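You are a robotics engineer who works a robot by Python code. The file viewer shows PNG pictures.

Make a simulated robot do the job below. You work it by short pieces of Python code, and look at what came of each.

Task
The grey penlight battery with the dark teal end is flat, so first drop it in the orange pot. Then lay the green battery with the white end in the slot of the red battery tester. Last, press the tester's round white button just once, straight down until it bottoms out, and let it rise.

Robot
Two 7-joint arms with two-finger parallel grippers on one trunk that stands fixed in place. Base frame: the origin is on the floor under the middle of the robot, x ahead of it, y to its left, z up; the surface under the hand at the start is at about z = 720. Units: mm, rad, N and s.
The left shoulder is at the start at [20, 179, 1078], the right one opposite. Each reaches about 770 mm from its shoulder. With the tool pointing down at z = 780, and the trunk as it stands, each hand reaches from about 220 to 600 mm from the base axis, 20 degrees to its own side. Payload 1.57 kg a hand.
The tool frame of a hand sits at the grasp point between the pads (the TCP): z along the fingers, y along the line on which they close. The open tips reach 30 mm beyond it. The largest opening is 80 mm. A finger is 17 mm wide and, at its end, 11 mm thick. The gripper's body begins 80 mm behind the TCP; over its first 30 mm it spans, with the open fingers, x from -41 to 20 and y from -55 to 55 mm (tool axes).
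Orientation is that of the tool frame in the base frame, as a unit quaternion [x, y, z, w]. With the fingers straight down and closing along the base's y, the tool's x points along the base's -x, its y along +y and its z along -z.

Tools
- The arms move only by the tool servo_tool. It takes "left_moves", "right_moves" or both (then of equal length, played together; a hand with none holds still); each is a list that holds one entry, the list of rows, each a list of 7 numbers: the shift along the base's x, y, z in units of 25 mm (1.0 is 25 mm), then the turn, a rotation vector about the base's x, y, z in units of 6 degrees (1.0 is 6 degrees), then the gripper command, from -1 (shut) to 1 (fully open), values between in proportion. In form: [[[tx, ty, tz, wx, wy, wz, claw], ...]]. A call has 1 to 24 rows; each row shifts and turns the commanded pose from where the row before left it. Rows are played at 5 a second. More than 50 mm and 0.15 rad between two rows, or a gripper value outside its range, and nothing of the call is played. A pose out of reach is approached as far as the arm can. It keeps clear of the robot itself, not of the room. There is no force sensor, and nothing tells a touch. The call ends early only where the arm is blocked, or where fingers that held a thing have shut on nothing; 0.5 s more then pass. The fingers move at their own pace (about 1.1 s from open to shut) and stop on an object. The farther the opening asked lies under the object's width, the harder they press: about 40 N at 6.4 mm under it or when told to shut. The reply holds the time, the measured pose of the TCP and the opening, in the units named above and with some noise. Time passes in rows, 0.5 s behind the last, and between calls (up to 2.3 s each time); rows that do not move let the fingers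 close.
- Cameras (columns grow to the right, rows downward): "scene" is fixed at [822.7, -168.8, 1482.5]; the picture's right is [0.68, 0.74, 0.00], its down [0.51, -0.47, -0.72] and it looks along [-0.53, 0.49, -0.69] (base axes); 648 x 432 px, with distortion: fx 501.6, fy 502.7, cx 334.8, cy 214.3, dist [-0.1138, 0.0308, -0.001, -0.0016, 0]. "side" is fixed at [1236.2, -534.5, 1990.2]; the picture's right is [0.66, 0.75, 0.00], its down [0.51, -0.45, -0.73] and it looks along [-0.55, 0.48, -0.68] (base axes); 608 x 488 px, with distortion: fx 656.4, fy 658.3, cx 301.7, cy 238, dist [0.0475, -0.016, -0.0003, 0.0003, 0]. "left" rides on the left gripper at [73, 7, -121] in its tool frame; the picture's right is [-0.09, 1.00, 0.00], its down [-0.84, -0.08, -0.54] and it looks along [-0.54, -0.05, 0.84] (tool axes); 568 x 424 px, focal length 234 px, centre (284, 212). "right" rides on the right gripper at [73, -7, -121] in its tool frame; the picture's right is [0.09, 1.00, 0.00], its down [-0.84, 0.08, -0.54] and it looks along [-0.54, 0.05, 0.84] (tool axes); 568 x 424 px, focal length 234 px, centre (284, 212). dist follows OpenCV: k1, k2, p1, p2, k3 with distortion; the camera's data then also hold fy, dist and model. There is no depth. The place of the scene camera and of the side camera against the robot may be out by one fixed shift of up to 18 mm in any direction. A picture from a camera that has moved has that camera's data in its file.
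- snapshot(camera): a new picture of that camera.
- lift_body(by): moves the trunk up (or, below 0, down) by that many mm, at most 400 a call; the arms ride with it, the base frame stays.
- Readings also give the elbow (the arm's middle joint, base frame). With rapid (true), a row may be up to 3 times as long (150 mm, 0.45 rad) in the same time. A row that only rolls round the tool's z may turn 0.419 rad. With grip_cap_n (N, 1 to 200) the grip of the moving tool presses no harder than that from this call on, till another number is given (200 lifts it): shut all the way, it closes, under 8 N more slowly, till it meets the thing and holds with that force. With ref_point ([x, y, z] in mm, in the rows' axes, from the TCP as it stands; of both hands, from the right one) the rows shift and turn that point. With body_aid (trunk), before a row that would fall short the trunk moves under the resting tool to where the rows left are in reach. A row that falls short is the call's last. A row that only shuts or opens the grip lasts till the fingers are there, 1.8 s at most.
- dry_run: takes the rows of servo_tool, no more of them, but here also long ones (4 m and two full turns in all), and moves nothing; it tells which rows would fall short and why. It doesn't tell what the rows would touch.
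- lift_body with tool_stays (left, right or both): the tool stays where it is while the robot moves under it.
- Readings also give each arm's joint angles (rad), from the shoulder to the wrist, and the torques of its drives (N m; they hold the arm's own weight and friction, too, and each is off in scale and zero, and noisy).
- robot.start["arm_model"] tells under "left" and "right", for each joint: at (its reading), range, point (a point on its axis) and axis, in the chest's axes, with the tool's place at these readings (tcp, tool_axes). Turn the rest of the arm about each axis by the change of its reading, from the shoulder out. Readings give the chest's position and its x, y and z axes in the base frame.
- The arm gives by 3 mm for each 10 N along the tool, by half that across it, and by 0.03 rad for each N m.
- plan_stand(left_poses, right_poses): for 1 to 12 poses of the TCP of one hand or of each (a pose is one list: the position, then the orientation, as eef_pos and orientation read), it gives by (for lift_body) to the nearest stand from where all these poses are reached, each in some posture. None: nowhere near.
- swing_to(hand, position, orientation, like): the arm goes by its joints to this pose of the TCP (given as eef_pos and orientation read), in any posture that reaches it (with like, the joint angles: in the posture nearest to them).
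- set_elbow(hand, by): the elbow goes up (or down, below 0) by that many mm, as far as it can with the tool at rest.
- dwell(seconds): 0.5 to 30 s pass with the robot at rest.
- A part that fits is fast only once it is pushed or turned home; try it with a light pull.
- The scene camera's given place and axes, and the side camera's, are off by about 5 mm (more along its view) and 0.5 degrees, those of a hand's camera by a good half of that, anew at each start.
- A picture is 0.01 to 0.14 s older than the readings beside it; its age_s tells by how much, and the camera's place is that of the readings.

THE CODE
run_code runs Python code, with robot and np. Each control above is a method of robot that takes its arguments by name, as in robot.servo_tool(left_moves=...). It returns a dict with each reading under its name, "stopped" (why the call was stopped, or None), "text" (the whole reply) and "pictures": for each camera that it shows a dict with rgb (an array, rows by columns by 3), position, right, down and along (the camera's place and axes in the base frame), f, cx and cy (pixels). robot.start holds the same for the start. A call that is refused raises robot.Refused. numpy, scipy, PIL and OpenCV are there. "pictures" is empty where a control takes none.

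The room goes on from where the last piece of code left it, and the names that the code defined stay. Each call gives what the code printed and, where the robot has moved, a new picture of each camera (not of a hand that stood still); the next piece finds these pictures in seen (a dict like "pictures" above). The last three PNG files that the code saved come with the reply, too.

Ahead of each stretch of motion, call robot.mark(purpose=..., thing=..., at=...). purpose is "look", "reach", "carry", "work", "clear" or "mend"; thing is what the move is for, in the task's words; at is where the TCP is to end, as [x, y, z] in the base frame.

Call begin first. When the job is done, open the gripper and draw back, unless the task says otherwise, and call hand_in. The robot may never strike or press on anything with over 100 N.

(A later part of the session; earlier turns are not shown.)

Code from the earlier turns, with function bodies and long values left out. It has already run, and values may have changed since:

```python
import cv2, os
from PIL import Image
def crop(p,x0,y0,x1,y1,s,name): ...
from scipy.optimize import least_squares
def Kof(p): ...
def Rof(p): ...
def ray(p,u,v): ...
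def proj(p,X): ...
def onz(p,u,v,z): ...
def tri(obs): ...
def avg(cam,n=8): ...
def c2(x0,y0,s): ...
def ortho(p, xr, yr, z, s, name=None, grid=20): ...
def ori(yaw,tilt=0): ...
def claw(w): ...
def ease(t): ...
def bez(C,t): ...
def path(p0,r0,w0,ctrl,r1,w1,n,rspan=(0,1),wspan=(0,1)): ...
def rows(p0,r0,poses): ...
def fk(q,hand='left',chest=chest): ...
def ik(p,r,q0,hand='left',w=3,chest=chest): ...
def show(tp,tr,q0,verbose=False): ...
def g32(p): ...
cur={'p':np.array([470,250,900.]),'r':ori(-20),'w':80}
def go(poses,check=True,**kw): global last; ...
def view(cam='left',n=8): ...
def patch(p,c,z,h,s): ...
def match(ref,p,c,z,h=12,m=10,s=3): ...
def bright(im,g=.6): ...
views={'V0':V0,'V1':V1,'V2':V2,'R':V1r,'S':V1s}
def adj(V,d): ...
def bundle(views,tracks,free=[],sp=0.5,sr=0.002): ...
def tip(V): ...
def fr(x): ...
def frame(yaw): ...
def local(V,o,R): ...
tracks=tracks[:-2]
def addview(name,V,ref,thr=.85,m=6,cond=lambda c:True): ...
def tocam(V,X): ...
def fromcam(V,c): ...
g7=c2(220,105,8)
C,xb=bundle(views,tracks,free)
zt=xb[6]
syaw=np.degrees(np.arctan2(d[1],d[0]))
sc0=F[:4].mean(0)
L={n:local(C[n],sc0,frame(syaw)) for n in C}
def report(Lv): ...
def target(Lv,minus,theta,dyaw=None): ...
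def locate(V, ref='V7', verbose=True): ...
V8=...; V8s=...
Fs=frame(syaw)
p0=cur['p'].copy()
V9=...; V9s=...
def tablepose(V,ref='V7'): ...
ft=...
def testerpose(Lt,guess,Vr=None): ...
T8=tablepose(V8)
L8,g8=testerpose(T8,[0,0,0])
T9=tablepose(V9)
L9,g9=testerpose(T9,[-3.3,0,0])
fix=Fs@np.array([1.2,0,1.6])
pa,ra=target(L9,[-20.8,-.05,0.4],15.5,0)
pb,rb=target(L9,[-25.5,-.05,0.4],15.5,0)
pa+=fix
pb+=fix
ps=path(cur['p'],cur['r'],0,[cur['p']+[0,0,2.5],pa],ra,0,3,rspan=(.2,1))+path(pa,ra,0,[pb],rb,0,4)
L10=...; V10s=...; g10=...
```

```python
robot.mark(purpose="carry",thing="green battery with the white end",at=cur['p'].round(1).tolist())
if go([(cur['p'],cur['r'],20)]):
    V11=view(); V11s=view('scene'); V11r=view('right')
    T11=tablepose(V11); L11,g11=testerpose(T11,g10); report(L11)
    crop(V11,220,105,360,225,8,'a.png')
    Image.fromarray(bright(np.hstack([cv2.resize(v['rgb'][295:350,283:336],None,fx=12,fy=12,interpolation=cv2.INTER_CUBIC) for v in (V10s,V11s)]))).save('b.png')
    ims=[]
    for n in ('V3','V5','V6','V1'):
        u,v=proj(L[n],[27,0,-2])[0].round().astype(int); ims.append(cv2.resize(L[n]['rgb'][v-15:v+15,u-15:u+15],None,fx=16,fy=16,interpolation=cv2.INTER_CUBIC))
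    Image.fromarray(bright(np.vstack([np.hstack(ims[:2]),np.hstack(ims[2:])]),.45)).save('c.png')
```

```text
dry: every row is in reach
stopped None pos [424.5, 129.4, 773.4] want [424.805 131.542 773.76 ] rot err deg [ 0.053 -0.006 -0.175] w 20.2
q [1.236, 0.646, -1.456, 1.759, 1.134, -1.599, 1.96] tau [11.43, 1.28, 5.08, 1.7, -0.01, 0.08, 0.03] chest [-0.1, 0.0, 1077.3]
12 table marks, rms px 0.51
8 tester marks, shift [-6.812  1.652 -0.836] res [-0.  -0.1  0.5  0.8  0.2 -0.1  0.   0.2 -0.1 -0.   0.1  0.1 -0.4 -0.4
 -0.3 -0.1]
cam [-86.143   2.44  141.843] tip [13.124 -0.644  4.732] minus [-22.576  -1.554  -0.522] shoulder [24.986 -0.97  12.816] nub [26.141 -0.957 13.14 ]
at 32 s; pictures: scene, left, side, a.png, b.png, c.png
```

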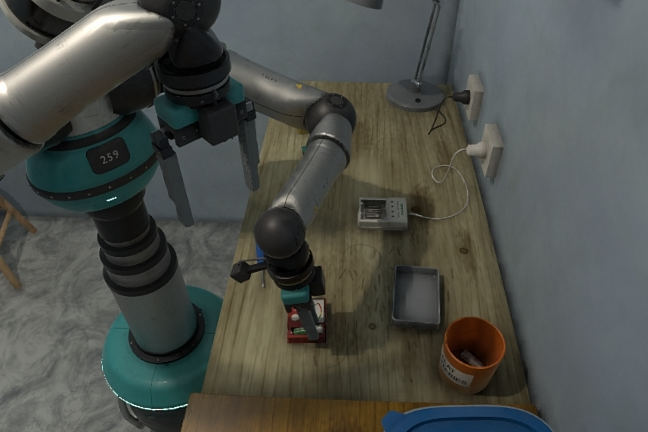

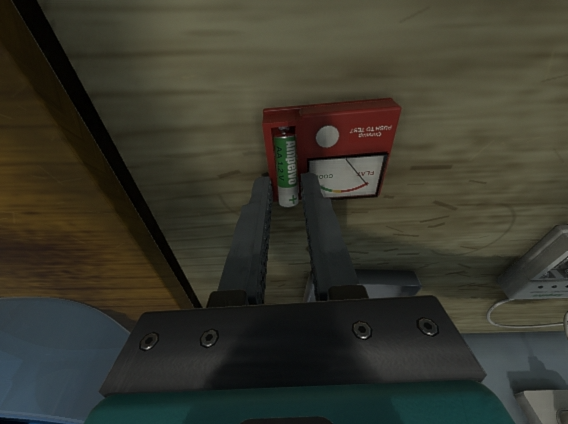

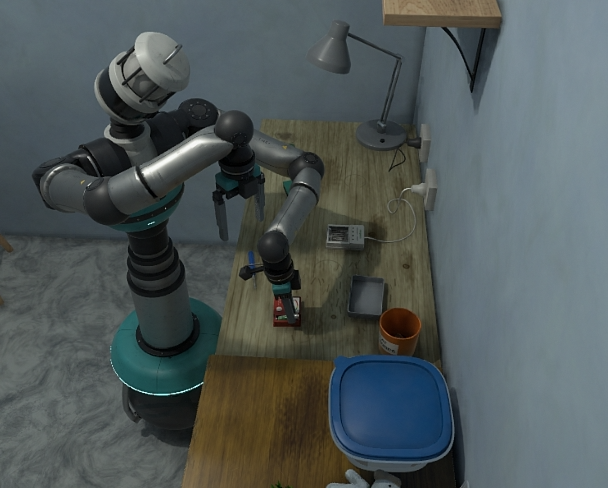

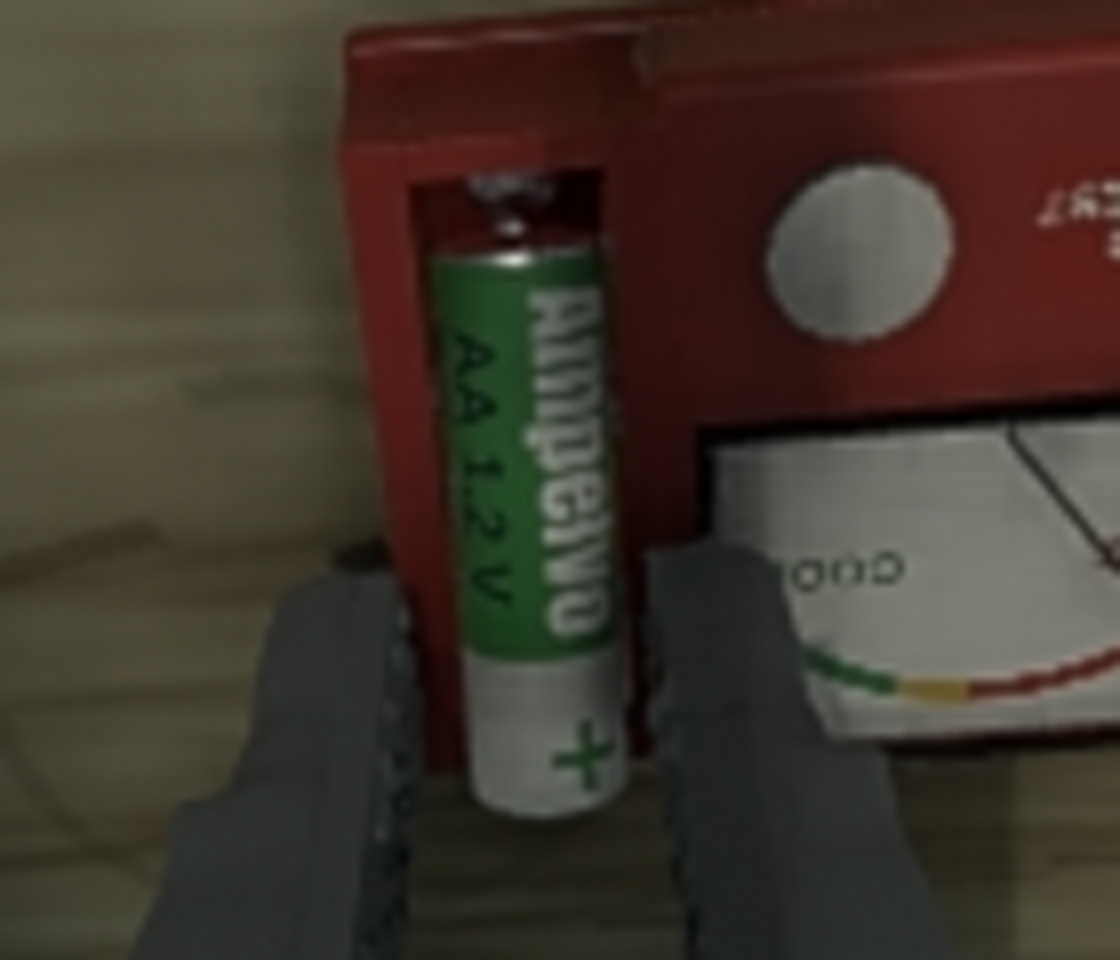

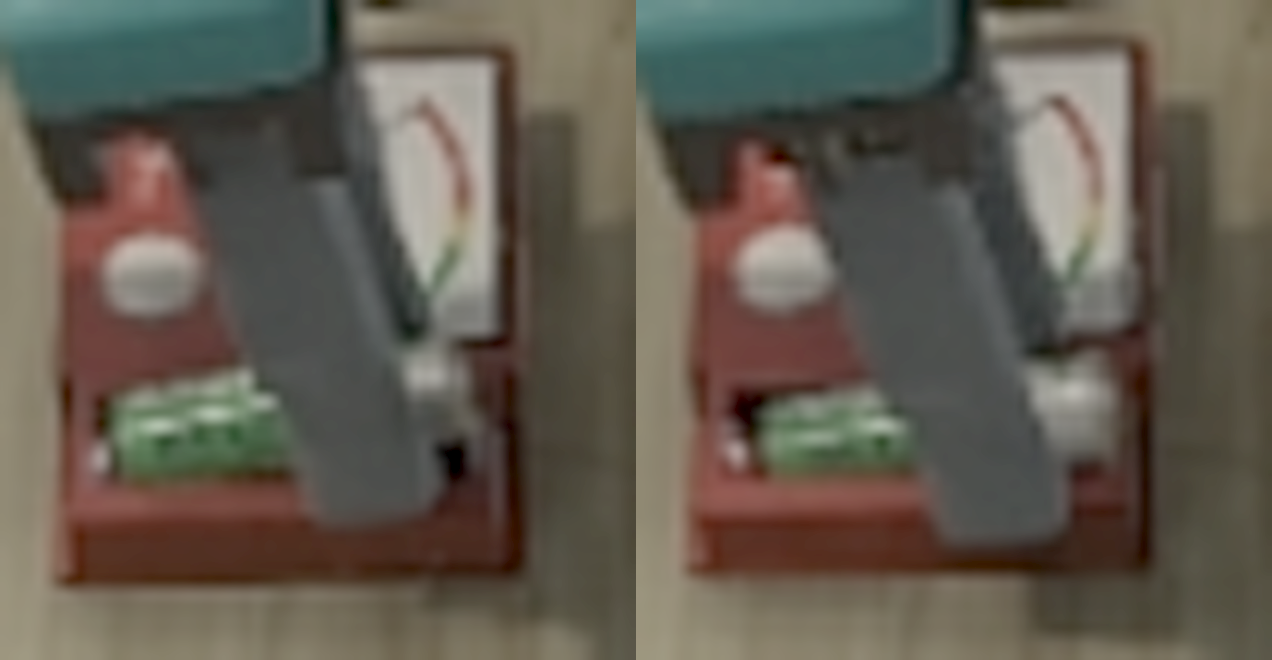

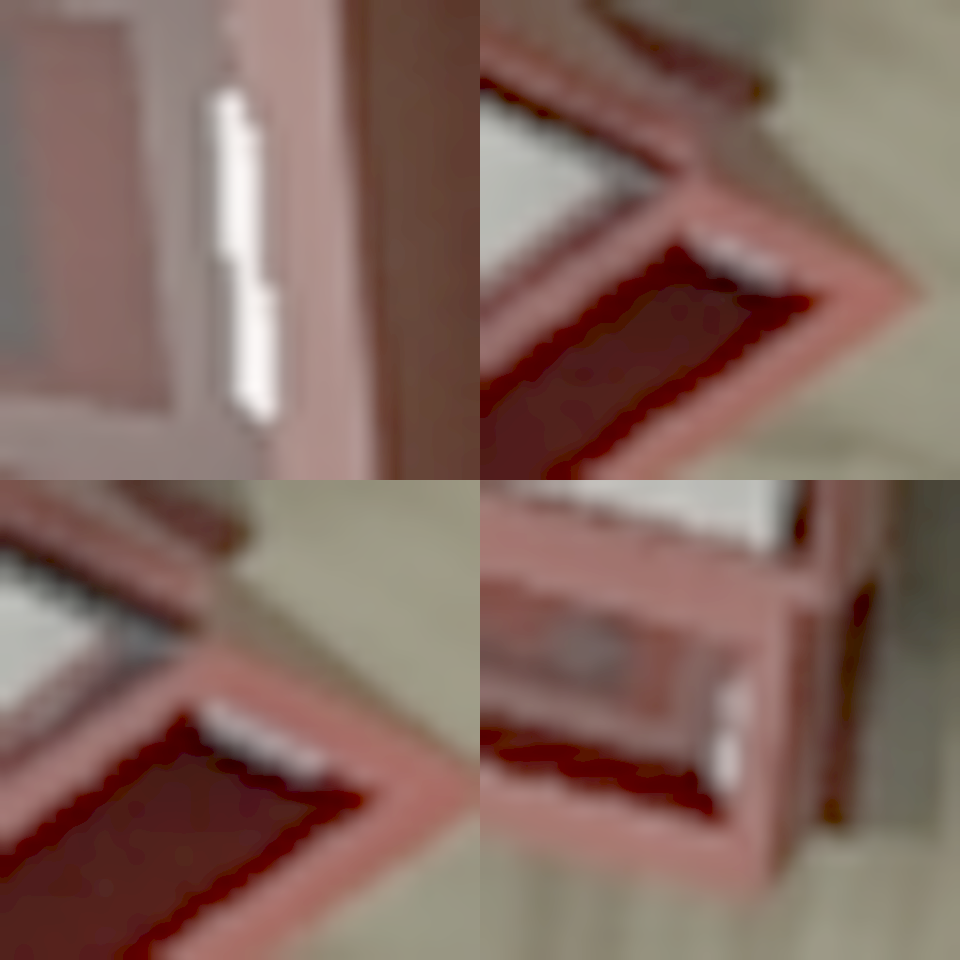

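```python
def ring(c,th,n=72,r=7.15):
    a=np.linspace(0,2*np.pi,n); up=np.array([-np.sin(th),0,np.cos(th)])
    return c+r*(np.outer(np.cos(a),up)+np.outer(np.sin(a),[0,1,0]))
for z in (11,12,13,14): print('plus top',onz(L11,*g7(548,818),z))
for z in (0,1,2,3): print('minus top',onz(L11,*g7(513,255),z))
def tiptarget(Lv,g,X,r1):
    return cur['p']+cur['r'].apply([0,0,30.7])+frame(syaw+g[2])@(np.array(X)-tip(Lv))-r1.apply([0,0,30.7])
r1=ori(48.3,0); p=tiptarget(L11,g11,[24,0.3,20],r1); print(p)
robot.mark(purpose="reach",thing="green battery with the white end",at=p.round(1).tolist())
ps=path(cur['p'],cur['r'],20,[cur['p']+[0,0,14],p],r1,0,6,rspan=(.15,1),wspan=(.67,1))
ps.append((p,r1,0))
if go(ps):
    V12=view(); V12s=view('scene'); V12r=view('right')
    T12=tablepose(V12); L12,g12=testerpose(T12,g11); report(L12)
    crop(V12,220,105,360,225,8,'a.png')
    Image.fromarray(bright(np.hstack([cv2.resize(v['rgb'][295:350,283:336],None,fx=12,fy=12,interpolation=cv2.INTER_CUBIC) for v in (V11s,V12s)]))).save('b.png')
```

```text
plus top [28.256 -0.531 11.   ]
plus top [27.382 -0.508 12.   ]
plus top [26.508 -0.485 13.   ]
plus top [25.633 -0.462 14.   ]
minus top [-21.455   0.036   0.   ]
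minus top [-21.911   0.053   1.   ]
minus top [-22.367   0.07    2.   ]
minus top [-22.823   0.087   3.   ]
[434.751 144.149 789.463]
dry: every row is in reach
stopped None pos [435.6, 143.5, 789.3] want [434.751 144.149 789.463] rot err deg [0.   0.   0.37] w 0.0
q [1.241, 0.688, -1.368, 1.642, 1.318, -1.576, 1.775] tau [11.54, 0.59, 5.32, 1.15, 0.0, 0.09, -0.02] chest [-0.1, 0.1, 1077.4]
13 table marks, rms px 0.91
8 tester marks, shift [-6.536  1.583 -0.487] res [-0.   0.   0.  -0.   0.1 -0.1 -0.   0.1  0.  -0.1 -0.1  0.  -0.   0.1
  0.1 -0.1]
cam [-50.926   4.923 172.287] tip [23.623 -0.021 20.363] minus [-12.46   -0.415  21.235] shoulder [36.678 -0.5   26.323] nub [37.871 -0.503 26.447]
at 33 s; pictures: scene, left, side, a.png, b.png
```

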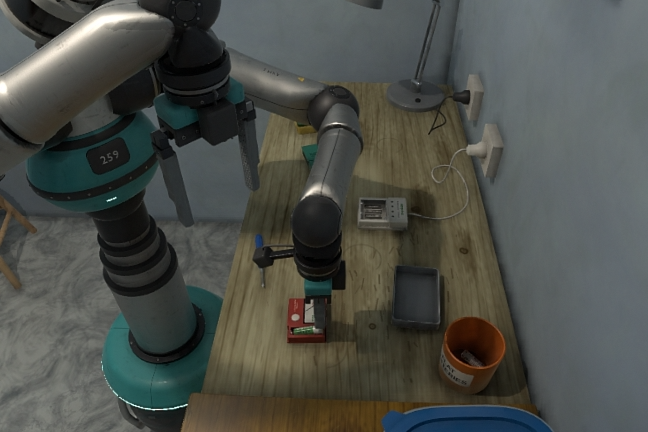

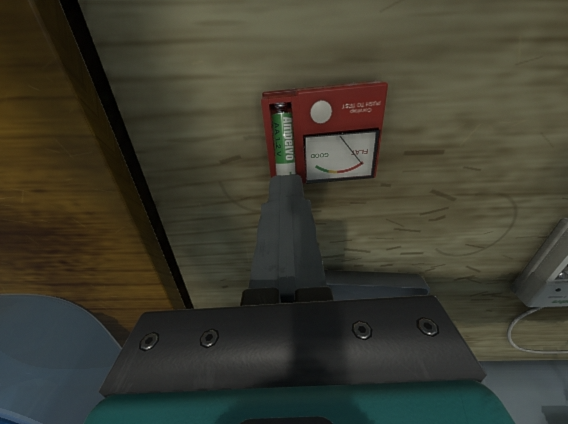

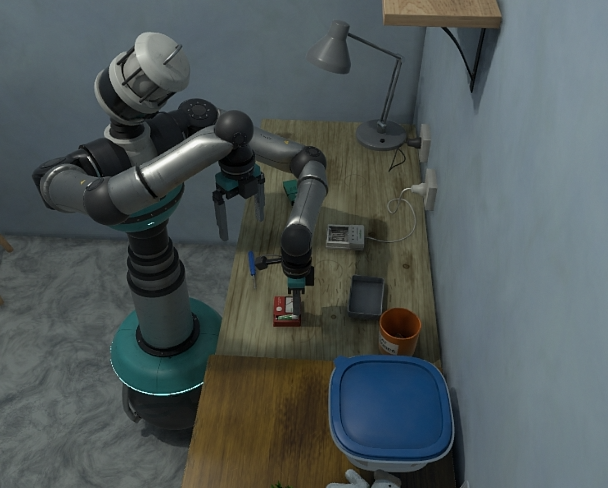

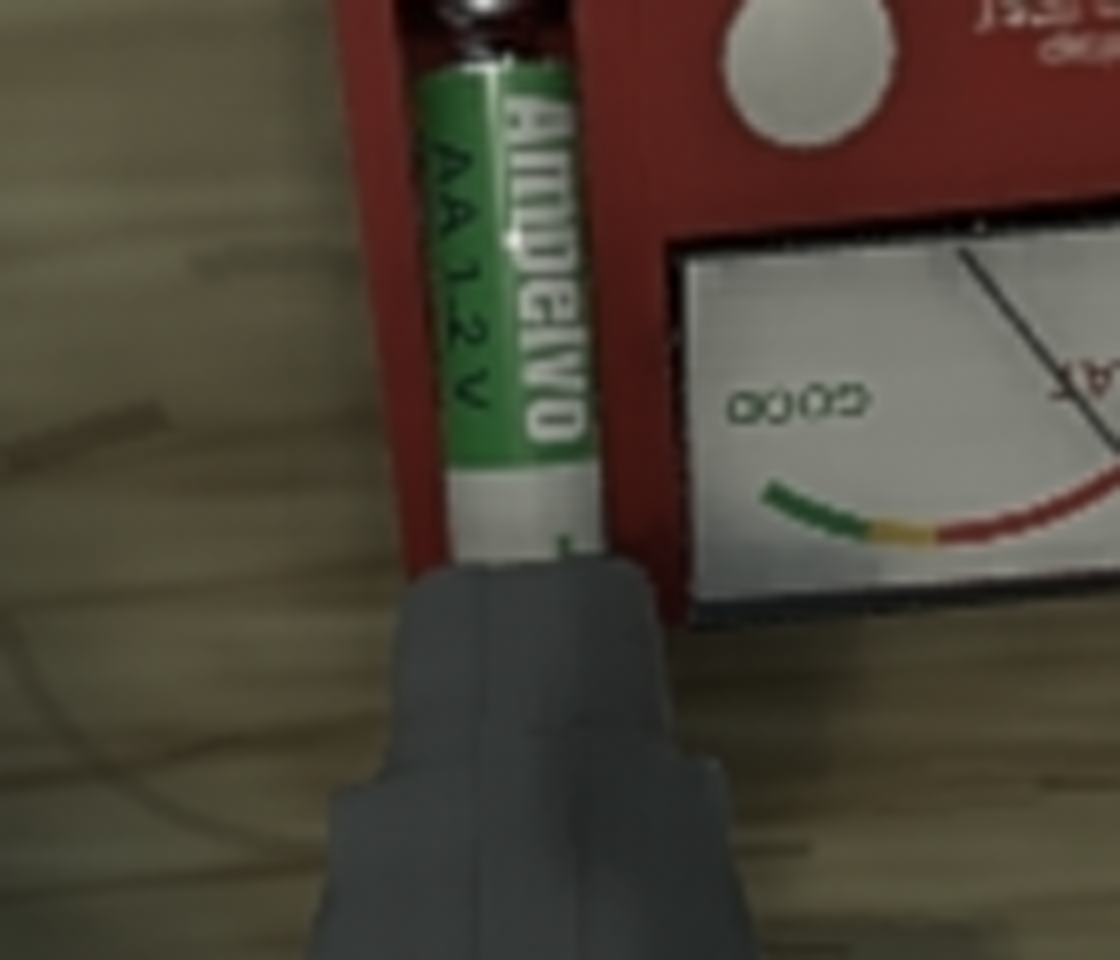

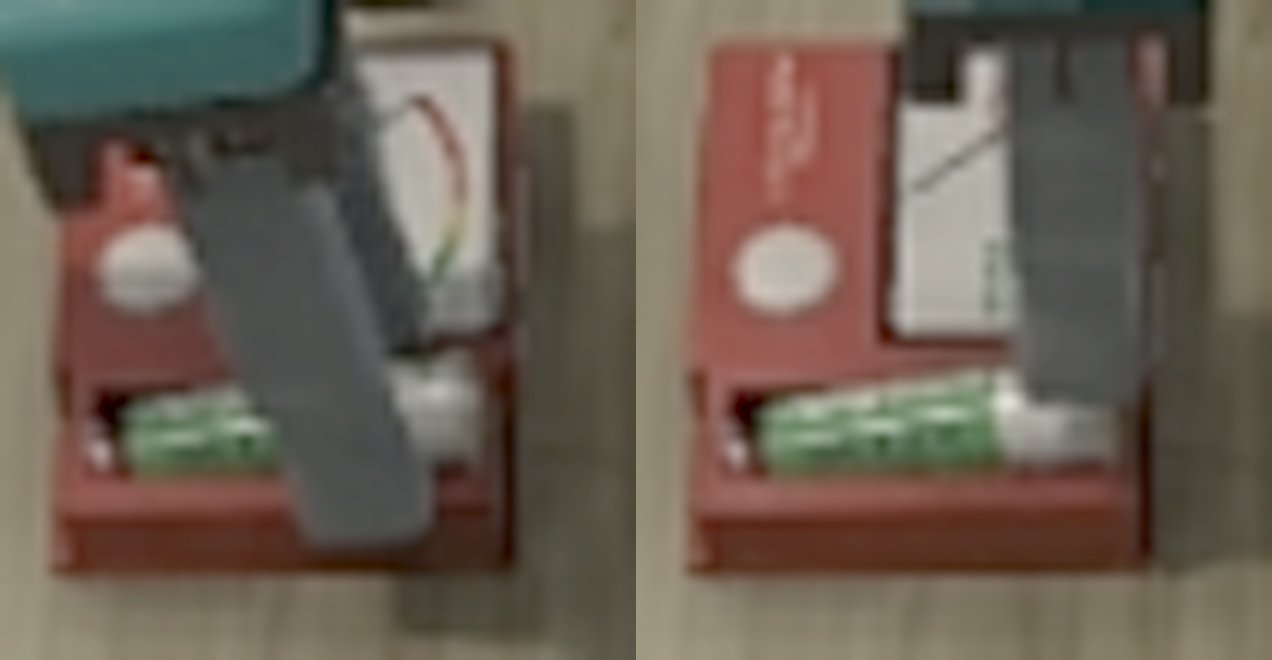

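```python
Ft=frame(syaw+g12[2]); p0=cur['p'].copy()
ds=[(0,0,-2),(0,0,-5),(-.2,0,-8),(-.8,0,-10.5),(-1.8,0,-12),(-2.8,0,-13),(-3.7,0,-14),(-4.5,0,-15)]
ps=[(p0+Ft@np.array(d,float),cur['r'],0) for d in ds]
robot.mark(purpose="work",thing="green battery with the white end",at=ps[-1][0].round(1).tolist())
def look(prev_s,g):
    V=view(); Vs=view('scene'); T=tablepose(V); Lv,g=testerpose(T,g); print('tip',tip(Lv),'cam z',V['position'][2])
    crop(V,220,85,360,205,8,'a.png')
    Image.fromarray(bright(np.hstack([cv2.resize(v['rgb'][295:350,281:334],None,fx=12,fy=12,interpolation=cv2.INTER_CUBIC) for v in (prev_s,Vs)]))).save('b.png')
    return V,Vs,Lv,g
if go(ps):
    V13,V13s,L13,g13=look(V12s,g12+[-1,0,0])
```

```text
dry: every row is in reach
stopped None pos [432.7, 140.6, 781.8] want [431.766 140.782 774.463] rot err deg [-0.079 -0.663  0.218] w 0.0
q [1.223, 0.684, -1.372, 1.648, 1.293, -1.559, 1.784] tau [5.62, -0.04, 1.78, 0.9, 0.45, 0.49, 0.04] chest [-1.4, -0.0, 1077.1]
13 table marks, rms px 1.12
9 tester marks, shift [-6.73   1.445 -0.577] res [-0.1 -0.1  0.1  0.1  0.1 -0.   0.1 -0.1 -0.1  0.2 -0.  -0.2  0.   0.
 -0.   0.1 -0.  -0.1]
tip [21.777 -1.094 12.262] cam z 900.6999999999999
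at 35 s; pictures: scene, left, side, a.png, b.png
```

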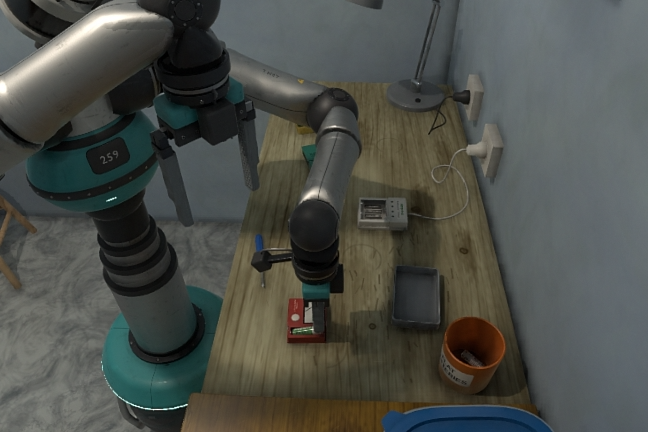

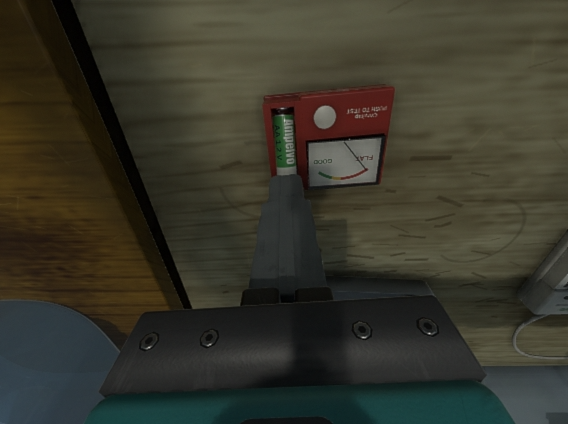

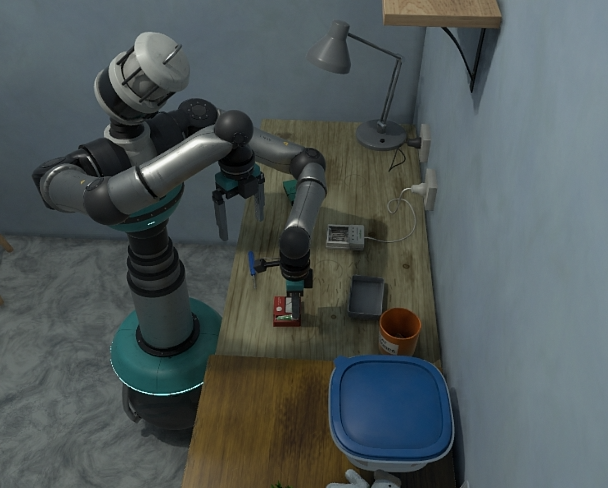

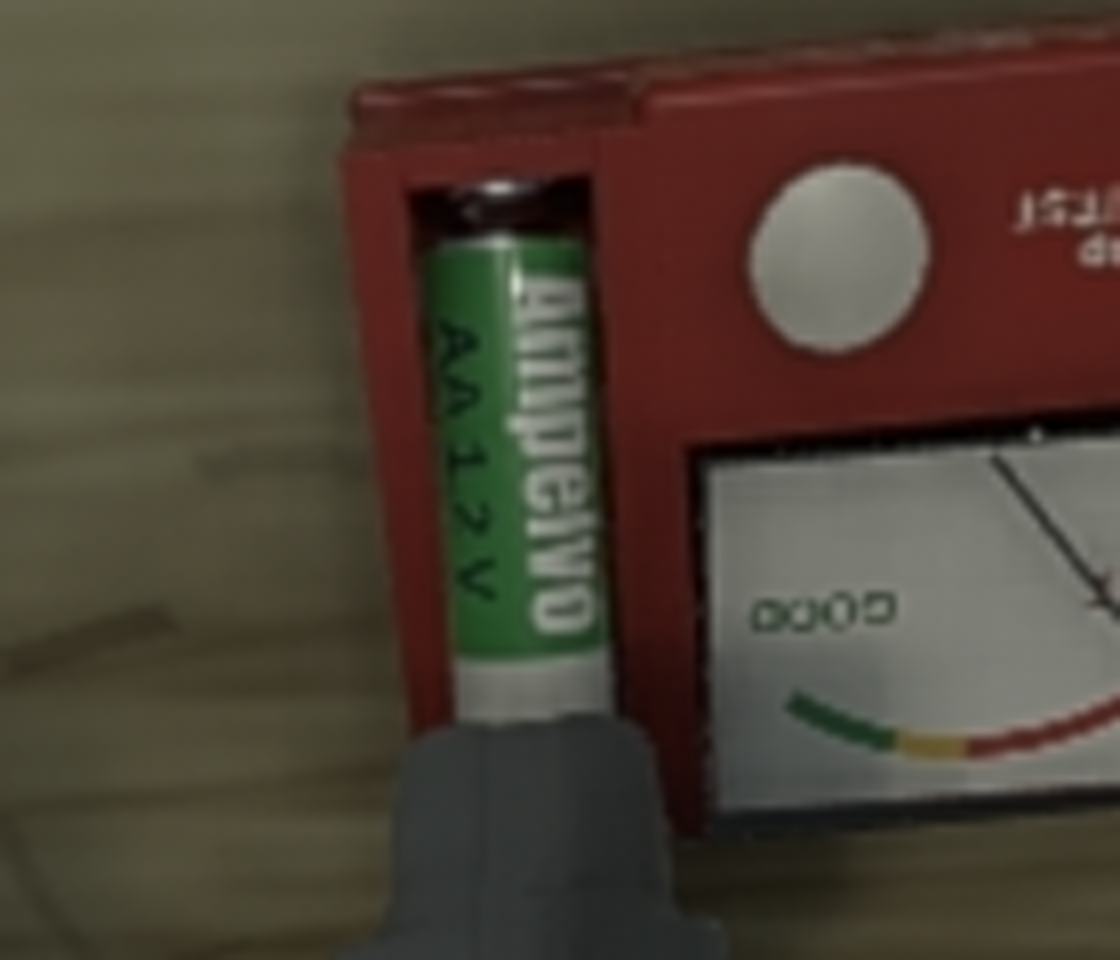

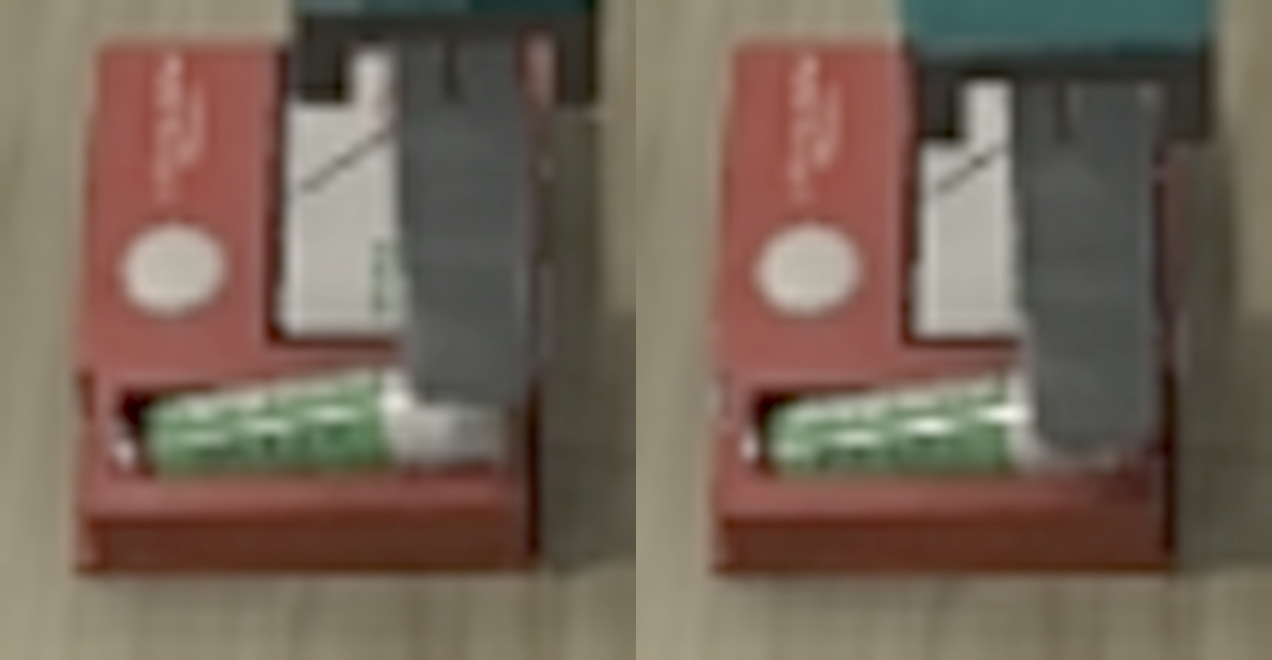

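```python
g8_=c2(220,85,8)
print('minus top before',onz(L12,*g7(495,60),1.8),'now',onz(L13,*g8_(505,237),1.8))
p0=cur['p'].copy()
ds=[(-.8,.1,-.2),(-1.7,.2,-.5),(-2.6,.3,-1),(-3.4,.4,-1.5),(-3.8,.4,-2)]
ps=[(p0+Ft@np.array(d,float),cur['r'],0) for d in ds]
robot.mark(purpose="work",thing="green battery with the white end",at=ps[-1][0].round(1).tolist())
if go(ps):
    V14,V14s,L14,g14=look(V13s,g13+[-.5,0,0])
```

```text
minus top before [-22.407   0.594   1.8  ] now [-24.239   0.308   1.8  ]
dry: every row is in reach
stopped None pos [427.5, 138.1, 772.2] want [428.946 138.204 772.463] rot err deg [-0.058 -0.151  0.218] w 0.0
q [1.208, 0.681, -1.381, 1.653, 1.286, -1.55, 1.796] tau [11.54, 0.71, 5.44, 1.2, 0.08, 0.09, -0.04] chest [0.1, -0.6, 1077.0]
13 table marks, rms px 0.84
8 tester marks, shift [-11.53    1.893  -2.358] res [-0.  -0.   0.2  0.   0.1 -0.  -0.1  0.1 -0.  -0.   0.   0.1 -0.1  0.
 -0.1 -0.2]
tip [20.184  1.07   3.427] cam z 893.6999999999999
at 37 s; pictures: scene, left, side, a.png, b.png
```

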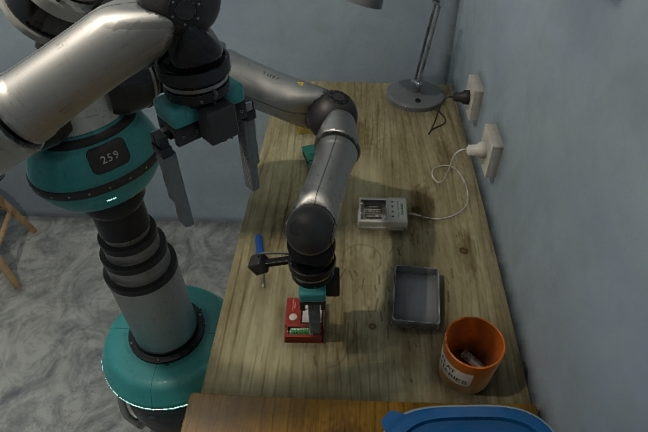

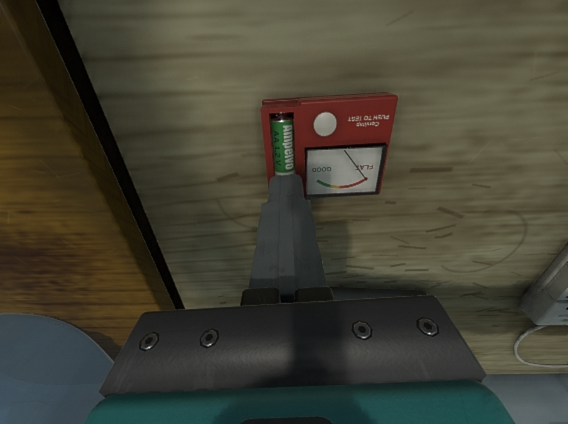

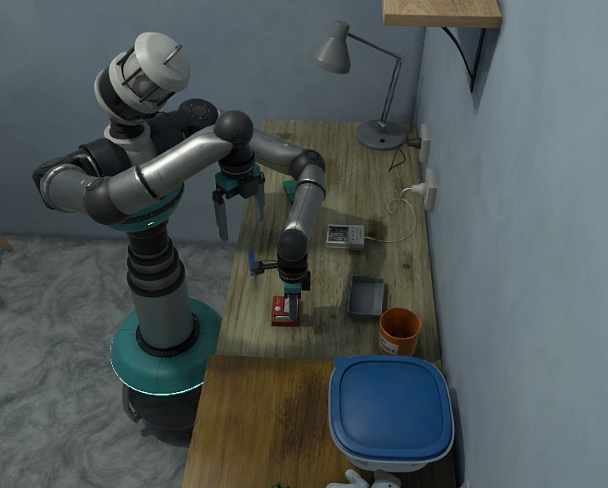

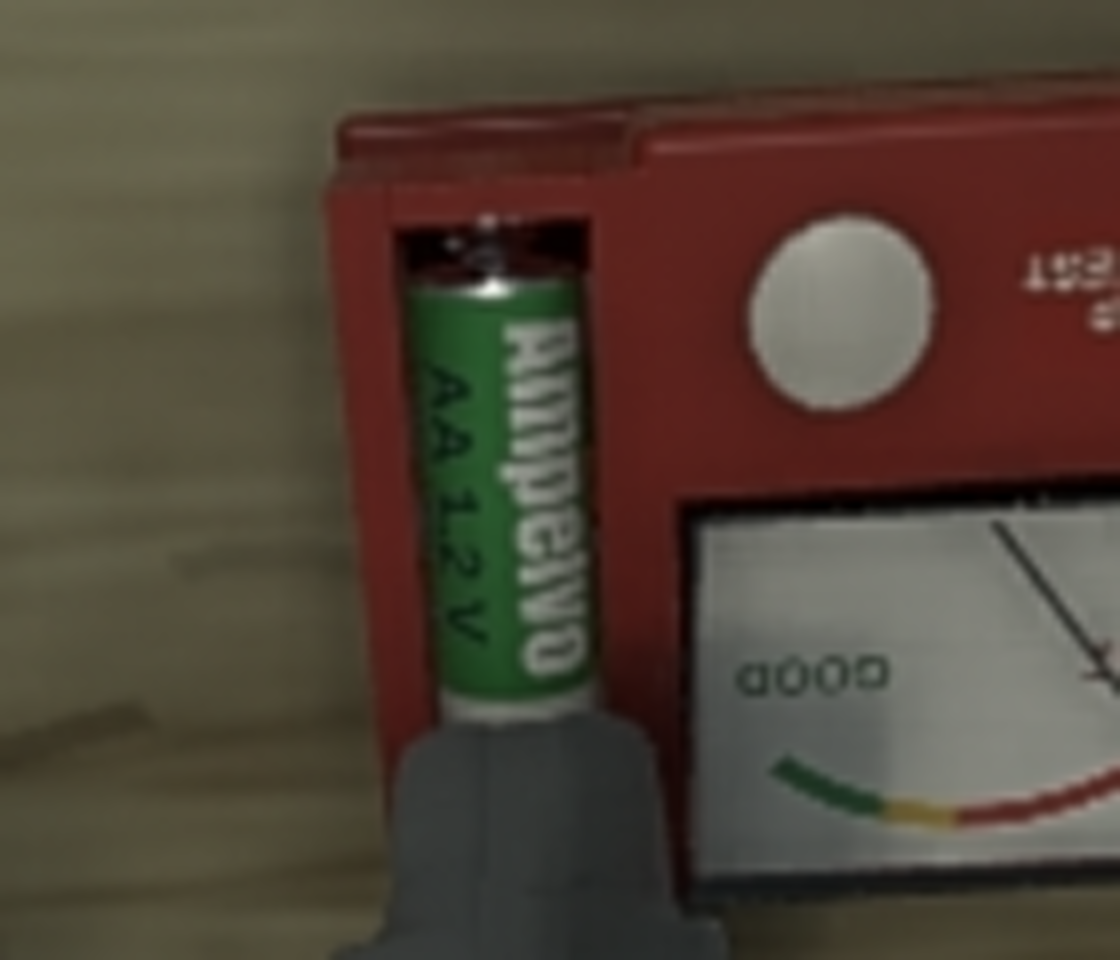

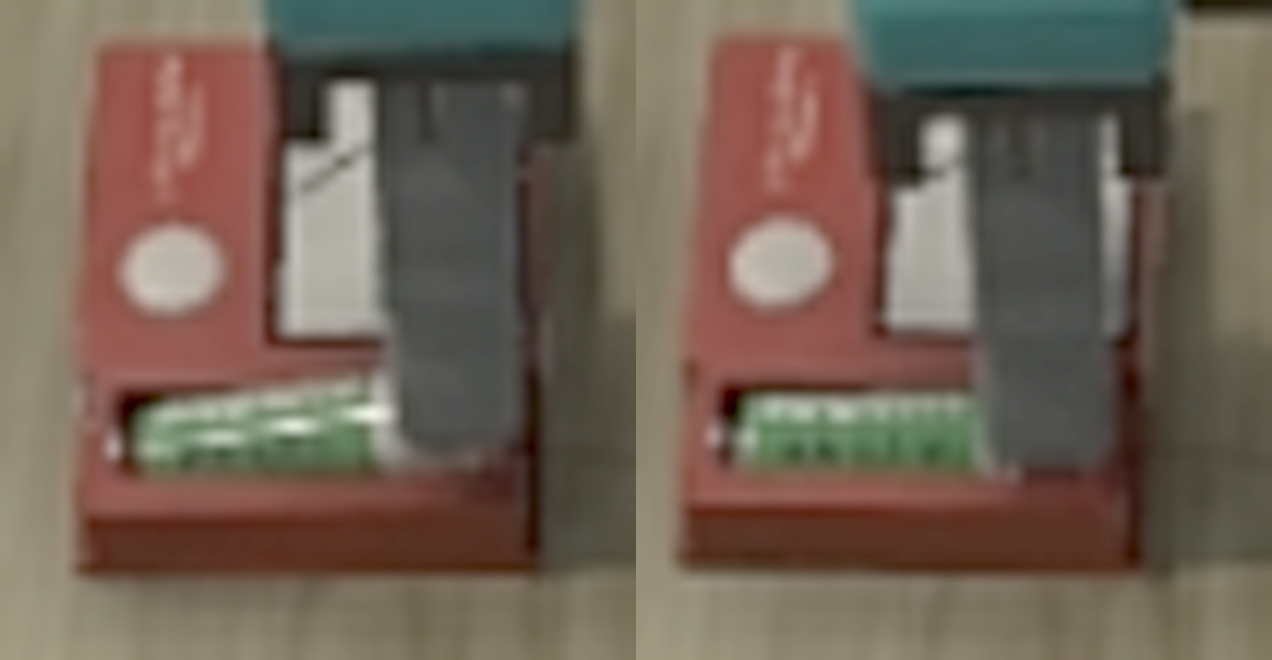

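```python
ims=[]
a=np.linspace(0,2*np.pi,40)
for Lv in (L['V6'],L['V1'],L10,L['S']):
    u,v=proj(Lv,[-20.3,27.1,2])[0].round().astype(int); h=16 if Lv is not L['S'] else 8; s=512//(2*h)
    im=bright(cv2.resize(Lv['rgb'][v-h:v+h,u-h:u+h],None,fx=s,fy=s,interpolation=cv2.INTER_CUBIC))
    for z,col in ((0,(0,255,255)),(2.2,(0,255,0)),(3.5,(255,255,0))):
        for q in proj(Lv,np.c_[-20.3+7.25*np.cos(a),27.1+7.25*np.sin(a),np.full(40,z)]):
            cv2.circle(im,(int((q[0]-u+h+.5)*s),int((q[1]-v+h+.5)*s)),1,col,-1)
    ims.append(im)
Image.fromarray(np.vstack([np.hstack(ims[:2]),np.hstack(ims[2:])])).save('a.png')
ortho(L14,(-40,40),(-16,40),2,14,'b.png',grid=5);
```

```text
at 37 s; pictures: a.png, b.png
```

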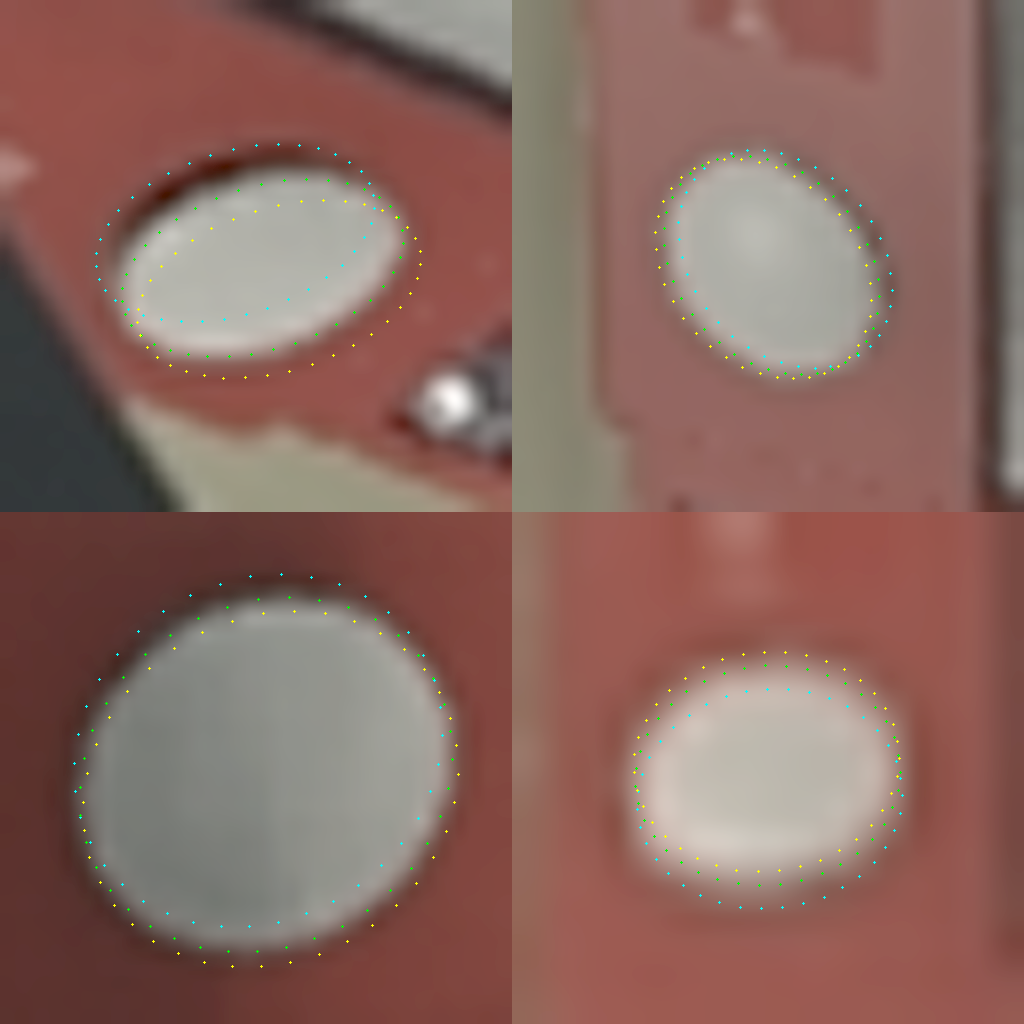

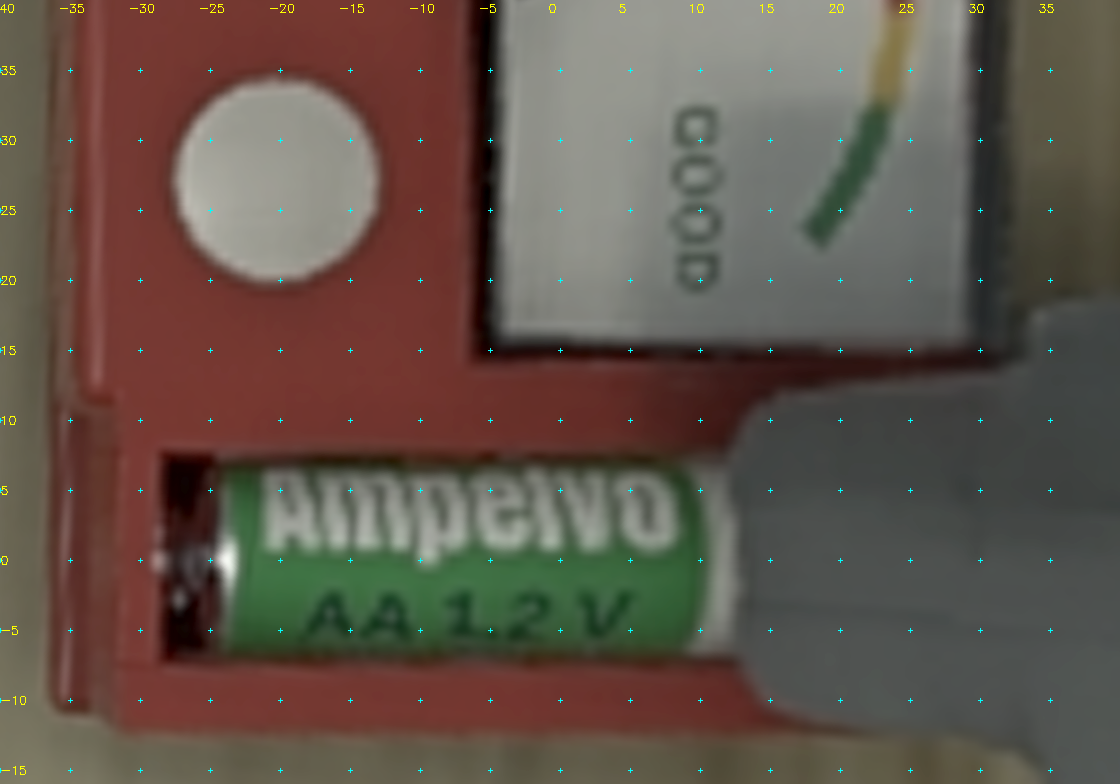

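```python
p0=cur['p'].copy()
ps=[(p0+[0,0,-d],cur['r'],0) for d in (1.5,3.2,4.5)]
robot.mark(purpose="work",thing="green battery with the white end",at=ps[-1][0].round(1).tolist())
if go(ps):
    V15,V15s,L15,g15=look(V14s,g14)
    Image.fromarray(np.vstack([ortho(Lv,(-40,40),(-14,14),2,14,grid=5) for Lv in (L14,L15)])).save('c.png')
```

```text
dry: every row is in reach
stopped None pos [429.0, 138.0, 769.7] want [428.946 138.204 767.963] rot err deg [-0.162 -0.198  0.218] w 0.0
q [1.203, 0.679, -1.381, 1.648, 1.283, -1.543, 1.792] tau [9.81, 0.57, 4.51, 0.92, -0.05, 0.22, -0.03] chest [-0.2, -0.6, 1077.1]
13 table marks, rms px 0.82
8 tester marks, shift [-11.409   1.943  -2.365] res [-0.  -0.   0.2  0.1  0.1 -0.1 -0.1  0.1 -0.  -0.   0.   0.1 -0.1 -0.1
 -0.1 -0.1]
tip [20.819  0.706  0.907] cam z 890.8999999999999
at 37 s; pictures: scene, side, a.png, b.png, c.png
```

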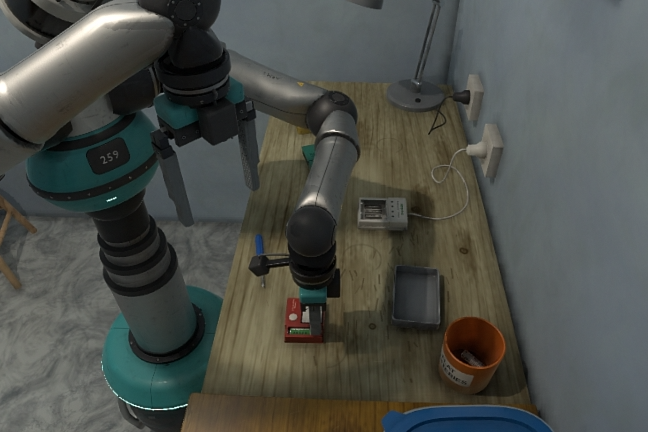

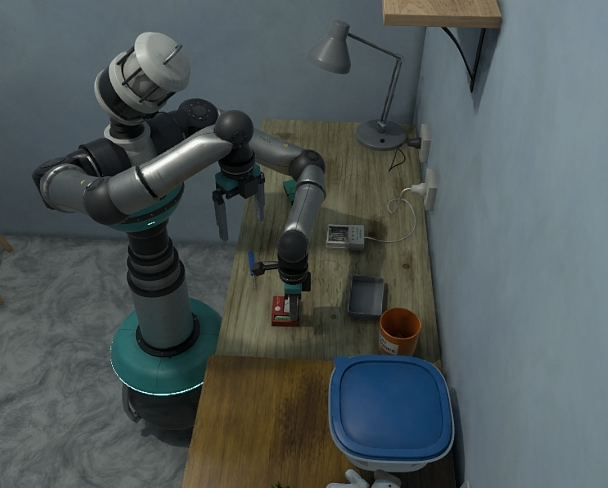

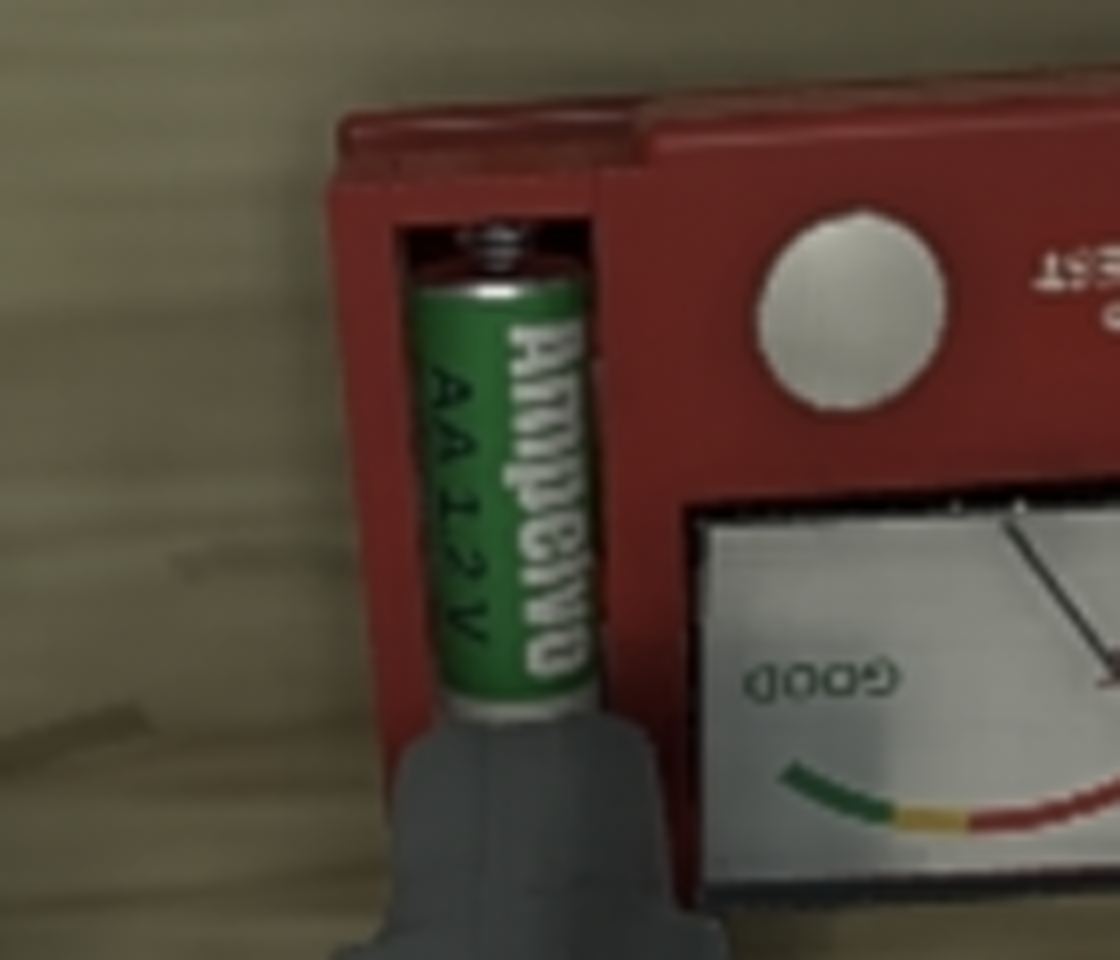

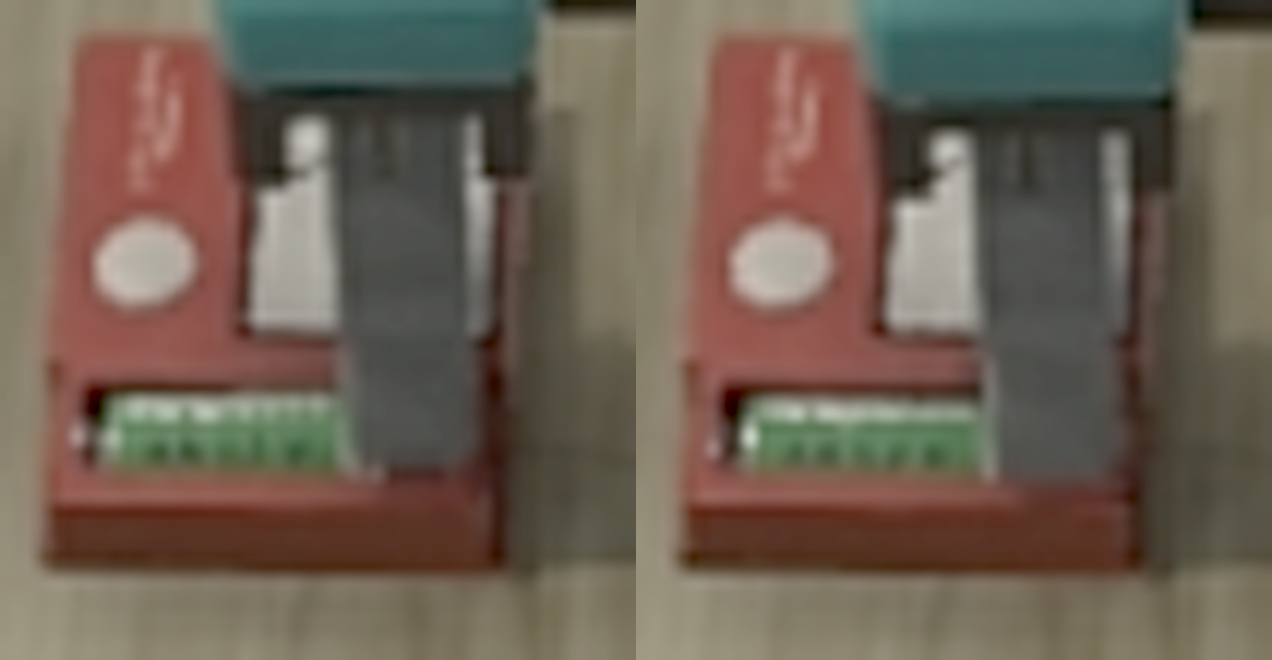

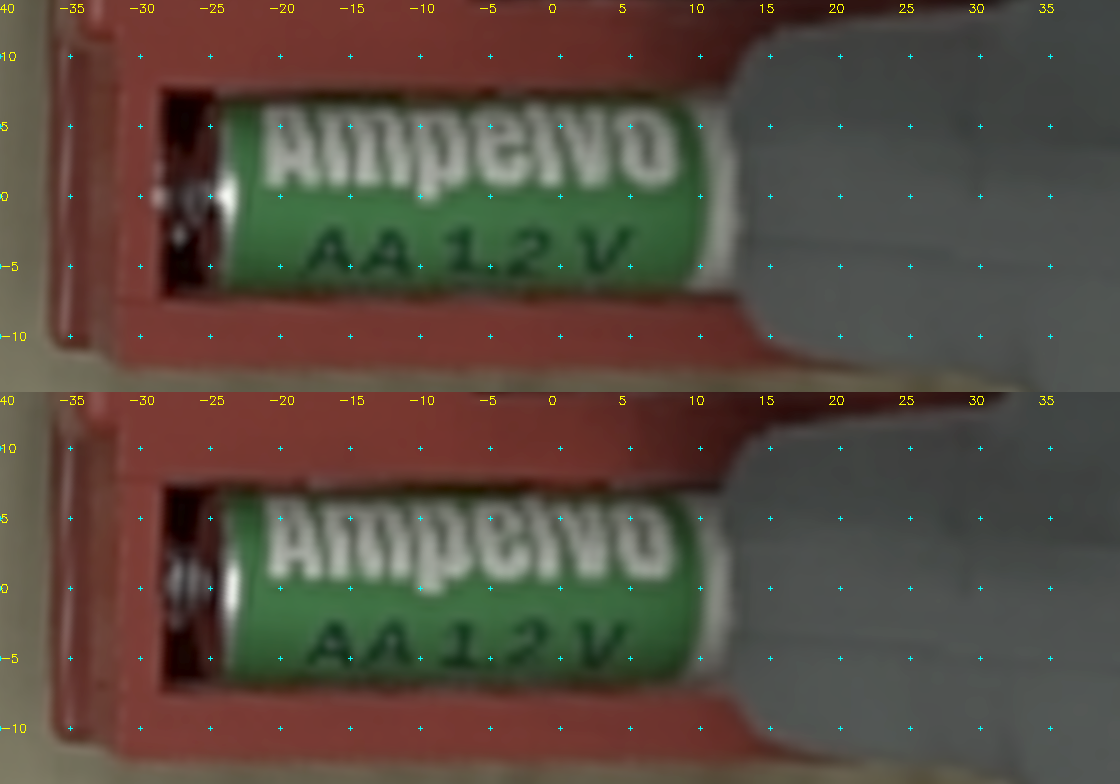

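```python
Ft=frame(syaw+g15[2])
pbtn=p0+Ft@(np.array([-20.4,27.1,13])-tip(L14)); print(pbtn)
robot.mark(purpose="reach",thing="tester's round white button",at=pbtn.round(1).tolist())
if go(path(cur['p'],cur['r'],0,[cur['p']+[0,0,24],pbtn+[3,0,12],pbtn],cur['r'],0,7)):
    V16,V16s,L16,g16=look(V15s,g15)
    crop(V16,200,130,380,280,6,'a.png')
    ortho(L16,(-40,40),(-16,45),2,14,'c.png',grid=5)
```

```text
[382.14  126.635 782.035]
dry: every row is in reach
stopped None pos [381.8, 127.5, 781.1] want [382.14  126.635 782.035] rot err deg [0.    0.    0.218] w 0.0
q [1.18, 0.742, -1.37, 1.883, 1.278, -1.59, 1.957] tau [10.56, 0.92, 5.27, 1.72, 0.11, -0.02, 0.02] chest [0.1, -0.6, 1077.1]
11 table marks, rms px 0.32
4 tester marks, shift [-11.295   2.558  -2.411] res [ 0.   0.1 -0.   0.1 -0.  -0.2  0.  -0. ]
tip [-20.034  27.053  12.897] cam z 902.8999999999999
at 39 s; pictures: scene, left, side, b.png, a.png, c.png
```

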